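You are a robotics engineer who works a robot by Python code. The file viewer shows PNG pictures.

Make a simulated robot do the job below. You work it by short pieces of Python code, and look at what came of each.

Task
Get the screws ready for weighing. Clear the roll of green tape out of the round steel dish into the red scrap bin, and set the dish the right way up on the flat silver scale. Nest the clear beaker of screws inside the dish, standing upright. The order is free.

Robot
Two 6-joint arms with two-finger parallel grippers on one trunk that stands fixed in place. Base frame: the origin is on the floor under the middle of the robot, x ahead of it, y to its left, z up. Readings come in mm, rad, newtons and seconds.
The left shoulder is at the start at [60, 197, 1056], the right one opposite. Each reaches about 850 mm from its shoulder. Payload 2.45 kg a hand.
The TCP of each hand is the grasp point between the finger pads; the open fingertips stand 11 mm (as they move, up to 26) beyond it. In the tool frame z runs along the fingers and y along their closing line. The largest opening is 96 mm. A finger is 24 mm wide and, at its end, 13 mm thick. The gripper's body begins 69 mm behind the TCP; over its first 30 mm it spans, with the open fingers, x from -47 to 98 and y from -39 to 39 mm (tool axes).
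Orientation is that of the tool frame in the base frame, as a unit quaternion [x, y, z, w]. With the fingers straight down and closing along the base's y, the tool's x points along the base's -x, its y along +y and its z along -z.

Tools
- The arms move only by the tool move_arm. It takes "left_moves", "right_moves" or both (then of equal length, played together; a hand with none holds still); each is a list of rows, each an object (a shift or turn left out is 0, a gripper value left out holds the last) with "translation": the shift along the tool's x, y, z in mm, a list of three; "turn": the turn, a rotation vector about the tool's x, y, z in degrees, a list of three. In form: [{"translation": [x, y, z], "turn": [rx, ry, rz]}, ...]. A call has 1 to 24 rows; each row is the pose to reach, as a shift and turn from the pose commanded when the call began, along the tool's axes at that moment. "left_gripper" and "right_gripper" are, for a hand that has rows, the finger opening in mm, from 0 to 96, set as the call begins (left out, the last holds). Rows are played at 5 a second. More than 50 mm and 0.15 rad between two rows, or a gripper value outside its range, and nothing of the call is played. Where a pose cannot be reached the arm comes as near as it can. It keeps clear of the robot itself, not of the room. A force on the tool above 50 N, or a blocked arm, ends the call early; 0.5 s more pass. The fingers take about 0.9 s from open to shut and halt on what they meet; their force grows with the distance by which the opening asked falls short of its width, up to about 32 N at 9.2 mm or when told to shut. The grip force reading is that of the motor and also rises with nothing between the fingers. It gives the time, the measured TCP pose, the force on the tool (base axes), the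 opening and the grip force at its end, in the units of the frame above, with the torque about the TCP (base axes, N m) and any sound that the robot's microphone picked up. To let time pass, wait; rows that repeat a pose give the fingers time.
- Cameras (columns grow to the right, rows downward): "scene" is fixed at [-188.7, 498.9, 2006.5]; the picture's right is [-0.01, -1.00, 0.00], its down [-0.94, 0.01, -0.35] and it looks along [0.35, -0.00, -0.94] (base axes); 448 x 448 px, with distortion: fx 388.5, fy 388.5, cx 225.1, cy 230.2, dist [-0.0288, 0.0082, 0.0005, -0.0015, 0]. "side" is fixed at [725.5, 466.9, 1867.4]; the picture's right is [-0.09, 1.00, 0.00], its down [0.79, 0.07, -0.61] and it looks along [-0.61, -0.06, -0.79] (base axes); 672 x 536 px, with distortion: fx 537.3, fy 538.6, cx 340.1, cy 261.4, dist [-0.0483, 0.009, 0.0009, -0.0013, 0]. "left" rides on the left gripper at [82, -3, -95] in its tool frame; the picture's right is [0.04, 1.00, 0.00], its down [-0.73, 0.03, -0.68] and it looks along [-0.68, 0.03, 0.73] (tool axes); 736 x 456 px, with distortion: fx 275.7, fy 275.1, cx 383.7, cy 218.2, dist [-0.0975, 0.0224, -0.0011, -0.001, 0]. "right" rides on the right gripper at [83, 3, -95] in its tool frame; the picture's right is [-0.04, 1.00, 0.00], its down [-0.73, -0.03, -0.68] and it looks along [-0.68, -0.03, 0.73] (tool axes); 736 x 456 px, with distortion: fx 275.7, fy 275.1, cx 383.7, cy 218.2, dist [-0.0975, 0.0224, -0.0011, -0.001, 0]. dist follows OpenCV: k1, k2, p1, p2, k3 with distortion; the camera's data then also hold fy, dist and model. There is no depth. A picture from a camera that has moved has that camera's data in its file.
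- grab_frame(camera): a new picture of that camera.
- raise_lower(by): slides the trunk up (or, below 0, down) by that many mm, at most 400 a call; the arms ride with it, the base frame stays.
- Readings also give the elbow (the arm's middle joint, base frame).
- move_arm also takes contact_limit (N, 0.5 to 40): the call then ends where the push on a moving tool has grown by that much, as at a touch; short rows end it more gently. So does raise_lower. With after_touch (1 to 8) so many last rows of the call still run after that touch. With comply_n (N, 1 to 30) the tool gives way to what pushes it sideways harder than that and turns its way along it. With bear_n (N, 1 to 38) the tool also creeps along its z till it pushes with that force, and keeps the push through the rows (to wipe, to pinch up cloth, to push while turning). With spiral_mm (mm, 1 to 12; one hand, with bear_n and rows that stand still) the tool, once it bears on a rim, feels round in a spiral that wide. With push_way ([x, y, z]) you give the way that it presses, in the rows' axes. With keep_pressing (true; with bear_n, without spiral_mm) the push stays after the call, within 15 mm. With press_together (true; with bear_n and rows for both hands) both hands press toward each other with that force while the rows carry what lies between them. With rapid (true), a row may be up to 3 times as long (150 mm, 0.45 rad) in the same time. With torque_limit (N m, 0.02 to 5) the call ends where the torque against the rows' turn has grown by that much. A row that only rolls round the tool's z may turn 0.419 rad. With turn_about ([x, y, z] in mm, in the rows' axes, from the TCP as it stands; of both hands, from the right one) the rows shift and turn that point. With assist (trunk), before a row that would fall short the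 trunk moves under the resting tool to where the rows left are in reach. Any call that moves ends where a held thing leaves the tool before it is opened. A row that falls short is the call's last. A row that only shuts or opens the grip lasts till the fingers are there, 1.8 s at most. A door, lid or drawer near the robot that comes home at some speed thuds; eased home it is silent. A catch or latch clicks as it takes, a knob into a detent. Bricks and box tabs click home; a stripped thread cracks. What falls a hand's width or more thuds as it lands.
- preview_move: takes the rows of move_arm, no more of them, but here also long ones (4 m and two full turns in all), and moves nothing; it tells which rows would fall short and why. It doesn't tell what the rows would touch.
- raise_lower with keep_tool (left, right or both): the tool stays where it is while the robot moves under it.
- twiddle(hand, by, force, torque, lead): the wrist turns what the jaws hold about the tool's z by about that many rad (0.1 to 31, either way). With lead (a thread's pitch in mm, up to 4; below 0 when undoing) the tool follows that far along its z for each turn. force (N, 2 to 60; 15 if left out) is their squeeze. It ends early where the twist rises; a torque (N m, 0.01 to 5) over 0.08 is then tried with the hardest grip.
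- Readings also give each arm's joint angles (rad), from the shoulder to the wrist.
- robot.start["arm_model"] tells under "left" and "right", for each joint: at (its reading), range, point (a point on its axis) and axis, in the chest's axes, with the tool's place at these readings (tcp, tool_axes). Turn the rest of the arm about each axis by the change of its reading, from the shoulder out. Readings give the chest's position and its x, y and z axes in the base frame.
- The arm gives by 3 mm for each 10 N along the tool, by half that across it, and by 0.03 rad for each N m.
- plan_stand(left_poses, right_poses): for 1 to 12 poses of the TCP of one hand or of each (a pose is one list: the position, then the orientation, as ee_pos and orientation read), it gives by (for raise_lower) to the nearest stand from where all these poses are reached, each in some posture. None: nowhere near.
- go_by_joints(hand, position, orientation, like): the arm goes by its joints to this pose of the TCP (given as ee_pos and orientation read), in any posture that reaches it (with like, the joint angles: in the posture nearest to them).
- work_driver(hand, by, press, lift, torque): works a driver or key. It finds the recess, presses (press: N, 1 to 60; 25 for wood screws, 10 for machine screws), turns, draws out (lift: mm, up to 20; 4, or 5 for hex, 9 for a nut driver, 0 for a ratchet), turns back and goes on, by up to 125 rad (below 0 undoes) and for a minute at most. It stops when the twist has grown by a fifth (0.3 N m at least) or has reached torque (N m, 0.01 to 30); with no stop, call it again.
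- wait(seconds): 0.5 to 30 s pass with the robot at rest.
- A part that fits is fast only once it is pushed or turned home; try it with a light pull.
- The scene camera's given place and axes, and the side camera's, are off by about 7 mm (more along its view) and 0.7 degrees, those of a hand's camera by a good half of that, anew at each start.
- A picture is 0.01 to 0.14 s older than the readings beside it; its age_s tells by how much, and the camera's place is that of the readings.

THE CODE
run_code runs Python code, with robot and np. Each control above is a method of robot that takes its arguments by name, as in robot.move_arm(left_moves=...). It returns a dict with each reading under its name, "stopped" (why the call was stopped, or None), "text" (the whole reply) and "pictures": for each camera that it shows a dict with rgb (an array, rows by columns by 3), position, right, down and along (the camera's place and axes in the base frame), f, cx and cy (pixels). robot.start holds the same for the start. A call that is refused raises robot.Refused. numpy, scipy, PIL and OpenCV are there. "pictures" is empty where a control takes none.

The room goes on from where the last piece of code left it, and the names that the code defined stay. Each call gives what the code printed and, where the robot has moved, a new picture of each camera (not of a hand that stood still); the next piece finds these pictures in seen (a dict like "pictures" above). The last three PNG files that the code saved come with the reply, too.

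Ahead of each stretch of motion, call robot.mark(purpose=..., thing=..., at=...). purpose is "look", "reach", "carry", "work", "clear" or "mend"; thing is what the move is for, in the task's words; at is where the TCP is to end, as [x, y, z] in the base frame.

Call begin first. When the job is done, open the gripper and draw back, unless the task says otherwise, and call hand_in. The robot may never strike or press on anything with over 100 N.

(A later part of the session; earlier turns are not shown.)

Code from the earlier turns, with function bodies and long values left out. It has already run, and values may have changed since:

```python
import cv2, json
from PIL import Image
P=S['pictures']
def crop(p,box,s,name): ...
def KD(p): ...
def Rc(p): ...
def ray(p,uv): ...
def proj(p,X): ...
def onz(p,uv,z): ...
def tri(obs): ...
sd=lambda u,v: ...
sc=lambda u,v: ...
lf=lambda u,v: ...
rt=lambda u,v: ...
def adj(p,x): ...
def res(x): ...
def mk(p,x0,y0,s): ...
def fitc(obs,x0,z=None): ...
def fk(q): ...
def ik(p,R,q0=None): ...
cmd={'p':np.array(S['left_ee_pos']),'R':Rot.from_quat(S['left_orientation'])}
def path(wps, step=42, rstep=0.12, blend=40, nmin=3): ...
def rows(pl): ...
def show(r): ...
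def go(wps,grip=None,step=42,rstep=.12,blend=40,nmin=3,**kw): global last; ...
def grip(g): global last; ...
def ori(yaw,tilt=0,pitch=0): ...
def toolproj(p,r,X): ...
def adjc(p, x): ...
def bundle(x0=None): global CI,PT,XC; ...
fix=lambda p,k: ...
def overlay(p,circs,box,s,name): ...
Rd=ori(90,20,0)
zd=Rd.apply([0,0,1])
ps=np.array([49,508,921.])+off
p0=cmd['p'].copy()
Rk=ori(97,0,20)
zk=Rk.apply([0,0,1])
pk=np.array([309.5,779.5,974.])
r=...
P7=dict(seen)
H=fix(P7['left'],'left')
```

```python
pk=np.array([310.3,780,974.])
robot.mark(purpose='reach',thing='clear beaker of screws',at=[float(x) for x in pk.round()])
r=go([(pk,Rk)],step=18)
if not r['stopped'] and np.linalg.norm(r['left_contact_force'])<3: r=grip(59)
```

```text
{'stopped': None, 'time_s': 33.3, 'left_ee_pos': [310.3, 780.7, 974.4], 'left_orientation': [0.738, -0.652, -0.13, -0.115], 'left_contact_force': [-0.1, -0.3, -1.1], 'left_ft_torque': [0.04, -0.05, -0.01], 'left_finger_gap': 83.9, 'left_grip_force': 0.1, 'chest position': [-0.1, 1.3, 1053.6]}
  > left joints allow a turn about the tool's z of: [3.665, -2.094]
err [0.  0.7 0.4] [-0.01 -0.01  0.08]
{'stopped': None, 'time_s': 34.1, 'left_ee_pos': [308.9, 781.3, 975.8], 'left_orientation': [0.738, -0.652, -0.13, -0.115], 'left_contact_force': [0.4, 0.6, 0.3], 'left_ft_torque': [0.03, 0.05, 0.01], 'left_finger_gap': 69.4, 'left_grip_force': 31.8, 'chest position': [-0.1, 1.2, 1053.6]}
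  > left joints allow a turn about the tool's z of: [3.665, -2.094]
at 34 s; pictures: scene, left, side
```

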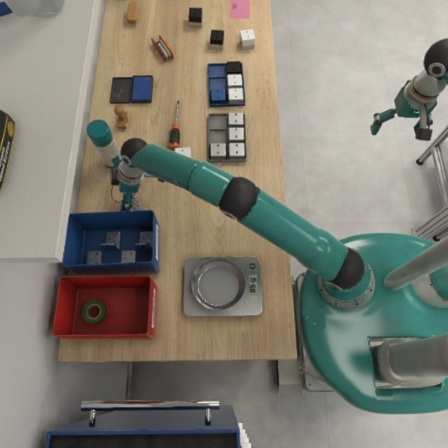

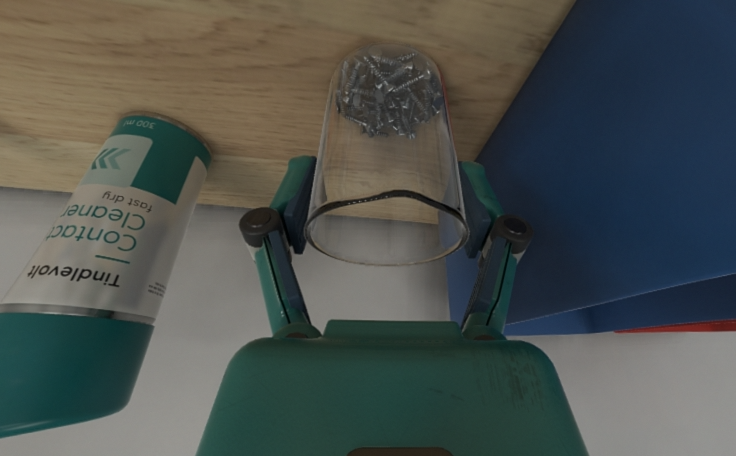

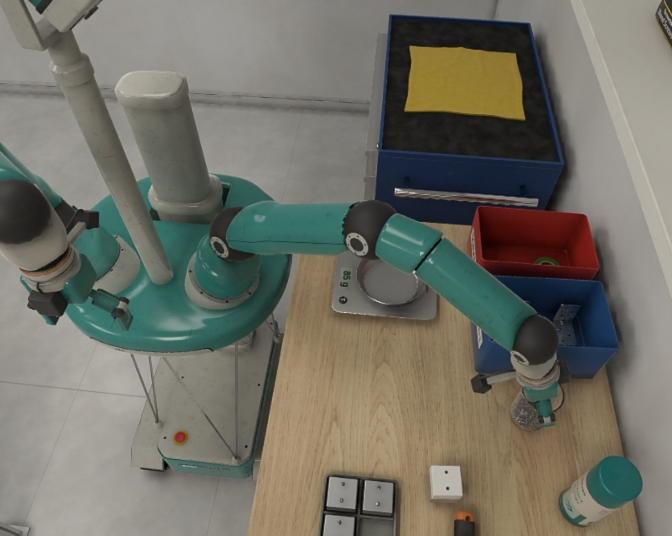

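```python
P8=dict(seen);r8=r
Rf=ori(108,0,20);pf=np.array([48.5,510,994.])
w=[([314,772,1030],Rk),([318,590,1055],Rk),(pf+[0,0,61],Rf),(pf+[0,0,12],Rf)]
pl=path(w,step=32,blend=45);print(len(pl))
q=np.array(r['left_joint angles'])
for p_,R_ in pl[::3]+[(pf-[0,0,6],Rf)]:
    q=ik(p_,R_,q);print(p_.round(),q.round(2))
pv=robot.preview_move(left_moves=rows(pl[1:]+[(pf-[0,0,6],Rf)]))['text'];print(pv)
if 'every row' in pv:
    robot.mark(purpose='carry',thing='clear beaker of screws',at=[float(x) for x in pf.round()])
    r=go(w,step=32,blend=45)
```

```text
21
[311. 779. 982.] [ 1.02  0.6   0.    0.95 -0.44  1.04  0.79]
[ 315.  742. 1034.] [ 0.96  0.45  0.    1.07 -0.47  1.09  0.85]
[ 317.  650. 1047.] [ 0.82  0.21  0.    1.5  -0.59  1.    1.1 ]
[ 286.  581. 1055.] [ 0.74  0.   -0.    1.81 -0.66  0.97  1.27]
[ 198.  554. 1055.] [ 0.9  -0.22 -0.    2.06 -0.63  0.87  1.2 ]
[ 109.  528. 1055.] [ 1.18 -0.41 -0.    2.24 -0.49  0.76  0.94]
[  48.  510. 1029.] [ 1.49 -0.46  0.    2.38 -0.29  0.57  0.6 ]
[ 48. 510. 988.] [ 1.5  -0.37  0.    2.46 -0.39  0.4   0.71]
every row is in reach
{'stopped': None, 'time_s': 38.6, 'left_ee_pos': [49.6, 511.8, 1007.1], 'left_orientation': [0.797, -0.578, -0.14, -0.103], 'left_contact_force': [0.4, 0.3, -1.7], 'left_ft_torque': [0.03, -0.01, 0.02], 'left_finger_gap': 69.4, 'left_grip_force': 32.0, 'chest position': [-0.2, 1.4, 1053.6]}
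  > left joints allow a turn about the tool's z of: [3.665, -2.269]
err [1.1 1.8 1.1] [ 0.06 -0.12  0.08]
at 39 s; pictures: scene, left, side
```

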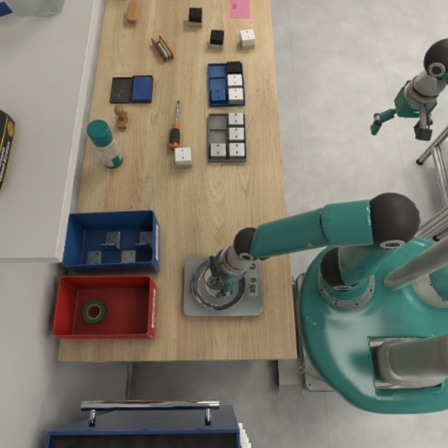

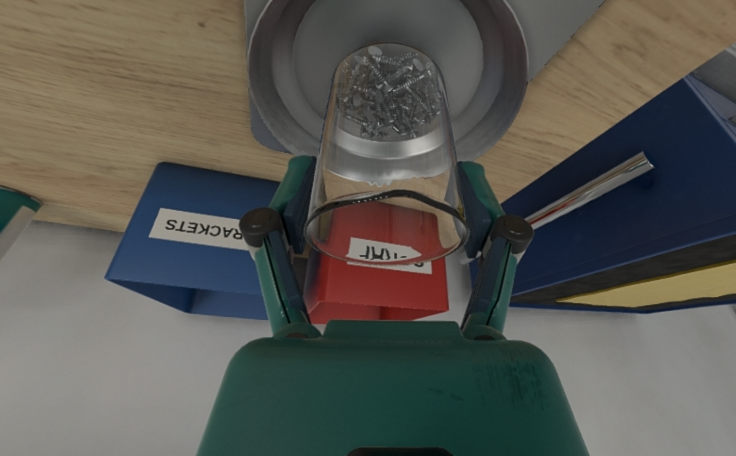

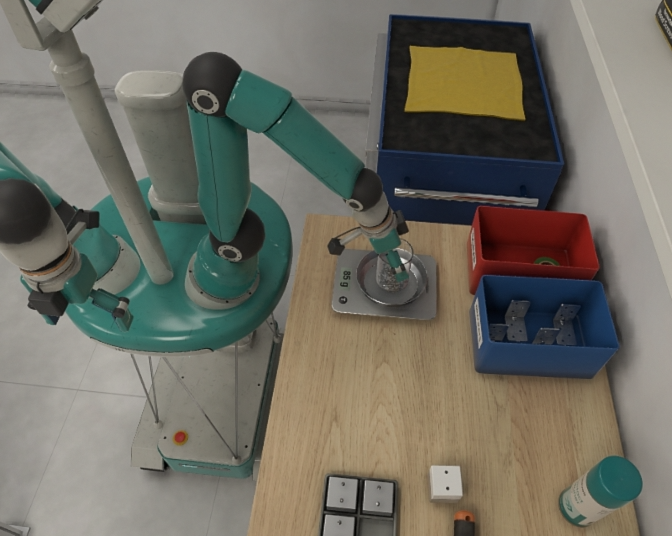

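```python
robot.mark(purpose='carry',thing='clear beaker of screws',at=[float(x) for x in pf.round()])
r=go([(pf+[0,0,-7],Rf)],step=2.5,contact_limit=3)
```

```text
{'stopped': "stopped in row 7 (left hand): the force on the tool changed by as much as was asked; the commanded pose now lies on the row's line, as far along as the tool got", 'time_s': 40.7, 'left_ee_pos': [50.0, 511.3, 997.2], 'left_orientation': [0.797, -0.578, -0.14, -0.103], 'left_contact_force': [0.3, 0.2, -1.7], 'left_ft_torque': [-0.03, -0.01, 0.0], 'left_finger_gap': 69.4, 'left_grip_force': 31.8, 'chest position': [-0.3, 1.2, 1053.5]}
  > left joints allow a turn about the tool's z of: [3.665, -2.269]
  > stopped in row 7 (left hand): the force on the tool changed by as much as was asked; the commanded pose now lies on the row's line, as far along as the tool got
err [0. 0. 0.] [0. 0. 0.]
at 41 s; pictures: scene, left, side
```

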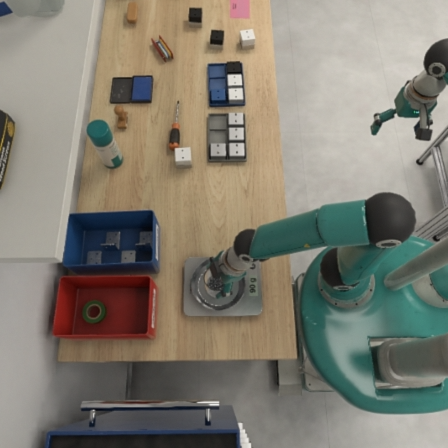

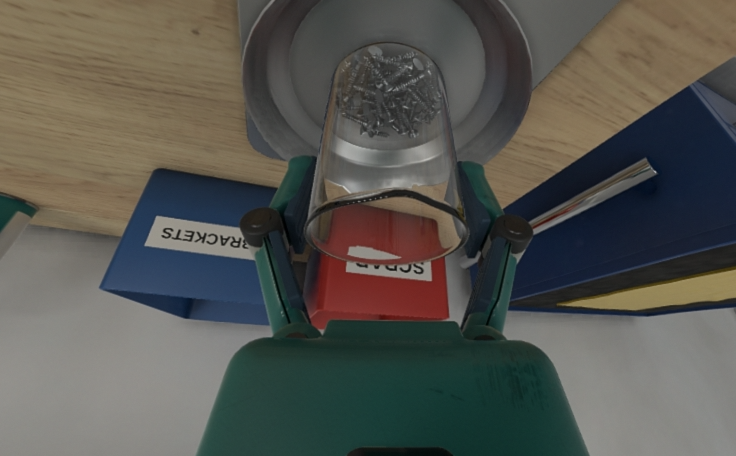

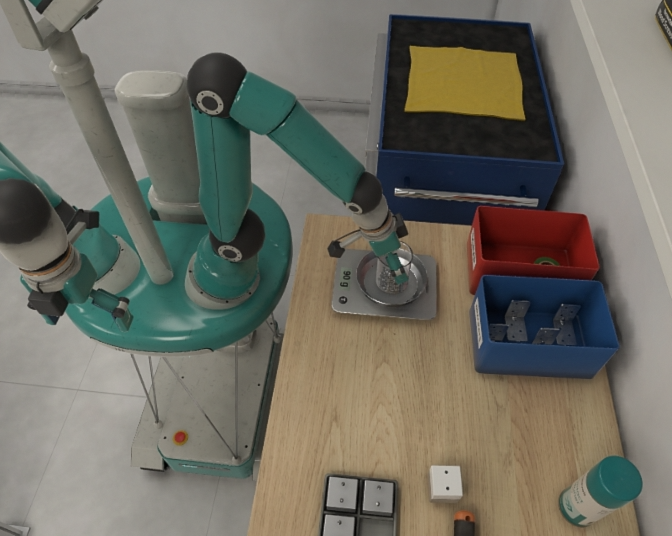

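```python
p0=cmd['p'].copy();w=[(p0+[0,0,90],Rf),(p0+[90,0,150],Rf)]
pv=robot.preview_move(left_moves=rows(path(w,step=32,blend=25)))['text'];print(pv)
robot.mark(purpose='clear',thing='clear beaker of screws',at=[float(x) for x in w[-1][0].round()])
r=grip(96)
if 'every row' in pv: r=go(w,step=32,blend=25)
g=robot.grab_frame(camera='side')['pictures']['side'];crop(g,(310,190,630,400),4,'a.png')
g2_=robot.grab_frame(camera='scene')['pictures']['scene']
Image.fromarray(np.hstack([P['scene']['rgb'][:370,40:310],g2_['rgb'][:370,40:310],cv2.absdiff(P['scene']['rgb'],g2_['rgb'])[:370,40:310]])).resize((1620,740)).save('b.png')
```

```text
every row is in reach
{'stopped': None, 'time_s': 41.4, 'left_ee_pos': [50.3, 511.5, 997.2], 'left_orientation': [0.797, -0.578, -0.14, -0.103], 'left_contact_force': [-0.3, -0.3, 0.5], 'left_ft_torque': [-0.04, 0.0, 0.01], 'left_finger_gap': 96.1, 'left_grip_force': 0.0, 'chest position': [-0.2, 1.3, 1053.6]}
  > left joints allow a turn about the tool's z of: [3.665, -2.269]
{'stopped': None, 'time_s': 43.6, 'left_ee_pos': [138.6, 512.2, 1149.2], 'left_orientation': [0.797, -0.579, -0.14, -0.1], 'left_contact_force': [0.1, 0.1, 0.7], 'left_ft_torque': [0.0, -0.02, 0.02], 'left_finger_gap': 96.1, 'left_grip_force': 0.0, 'chest position': [-0.2, 1.3, 1053.6]}
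  > left joints allow a turn about the tool's z of: [4.014, -1.92]
err [-1.4  0.9  2. ] [-0.23  0.09  0.03]
at 44 s; pictures: scene, left, side, a.png, b.png
```

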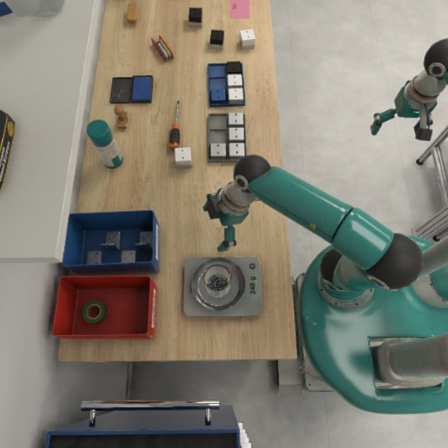

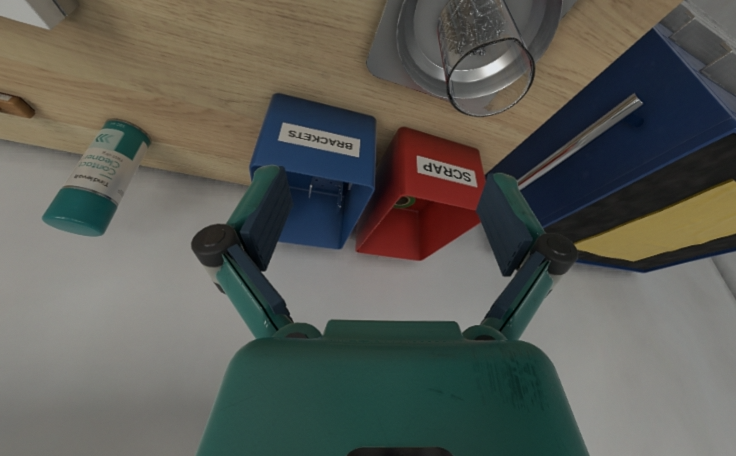

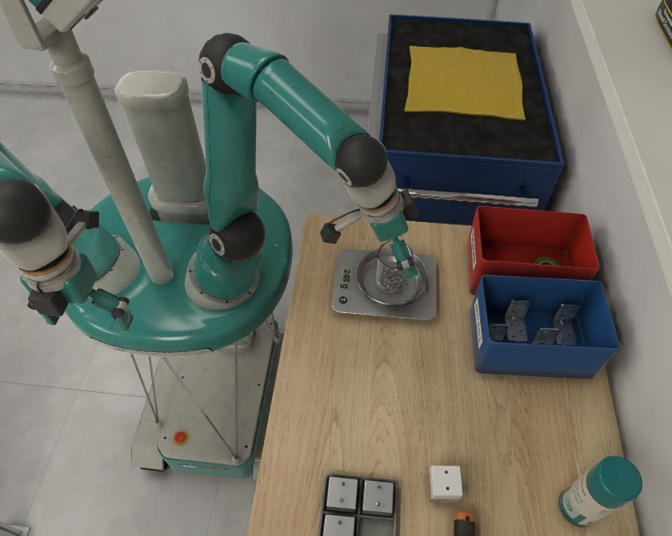

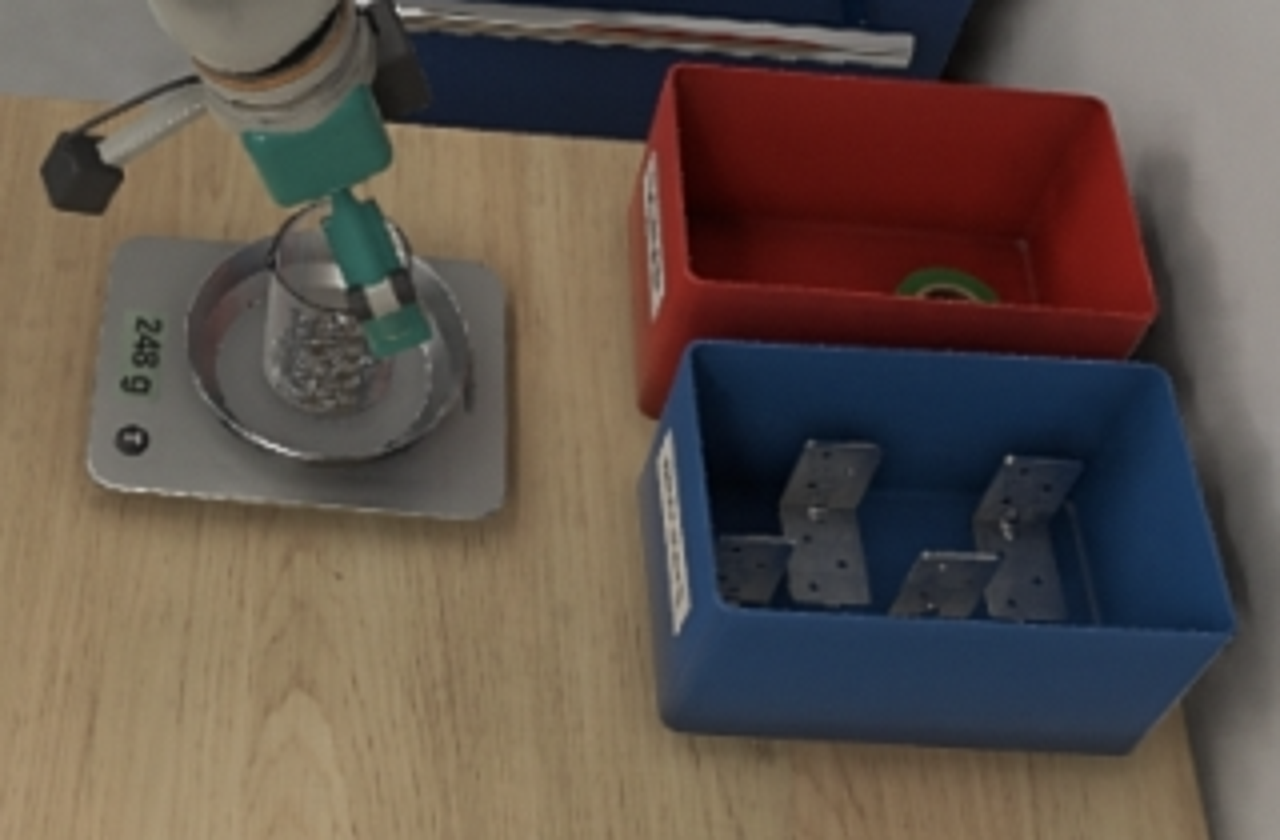

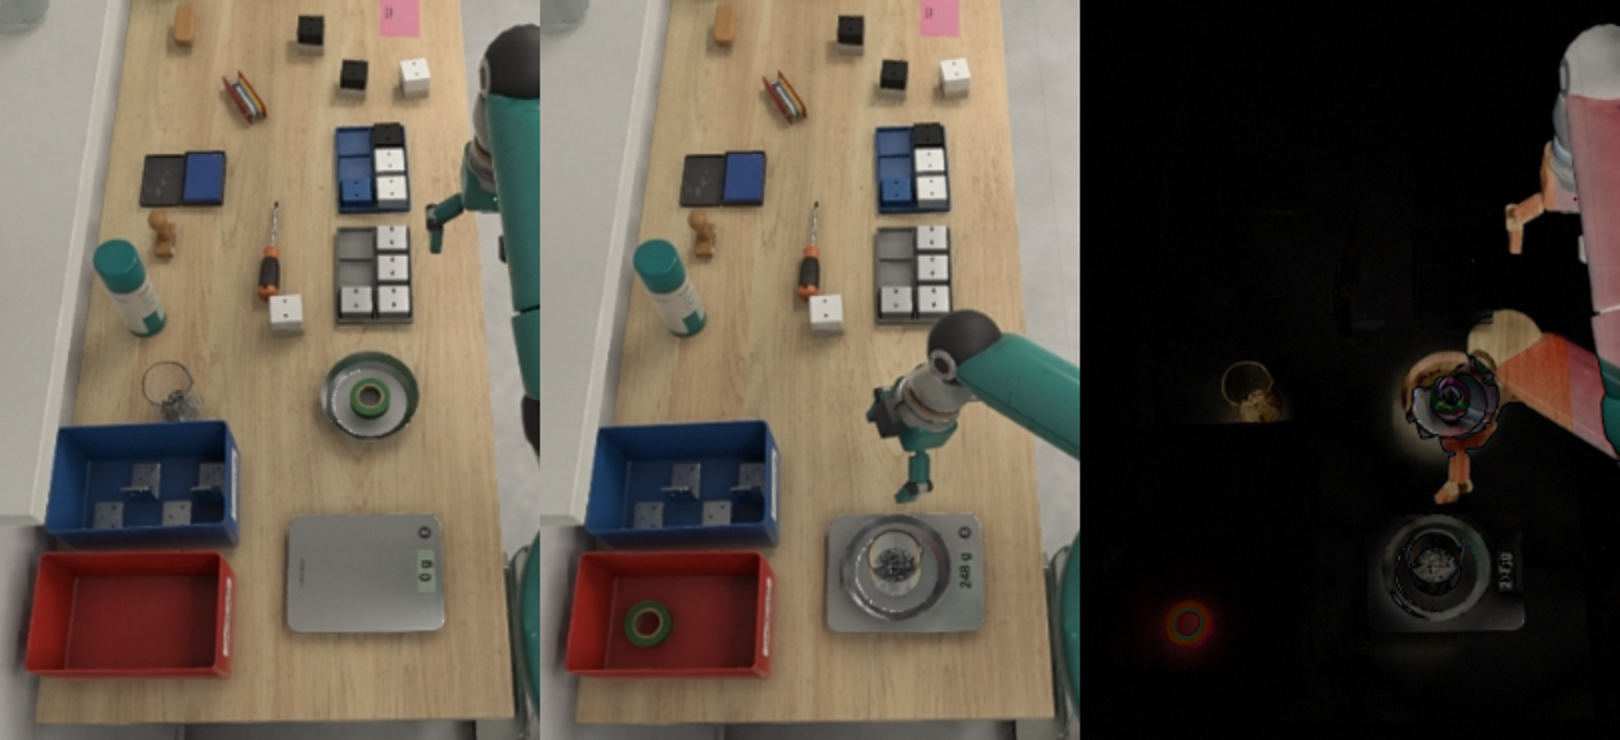

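Request:
hand_in()

```text
Handed in.
```

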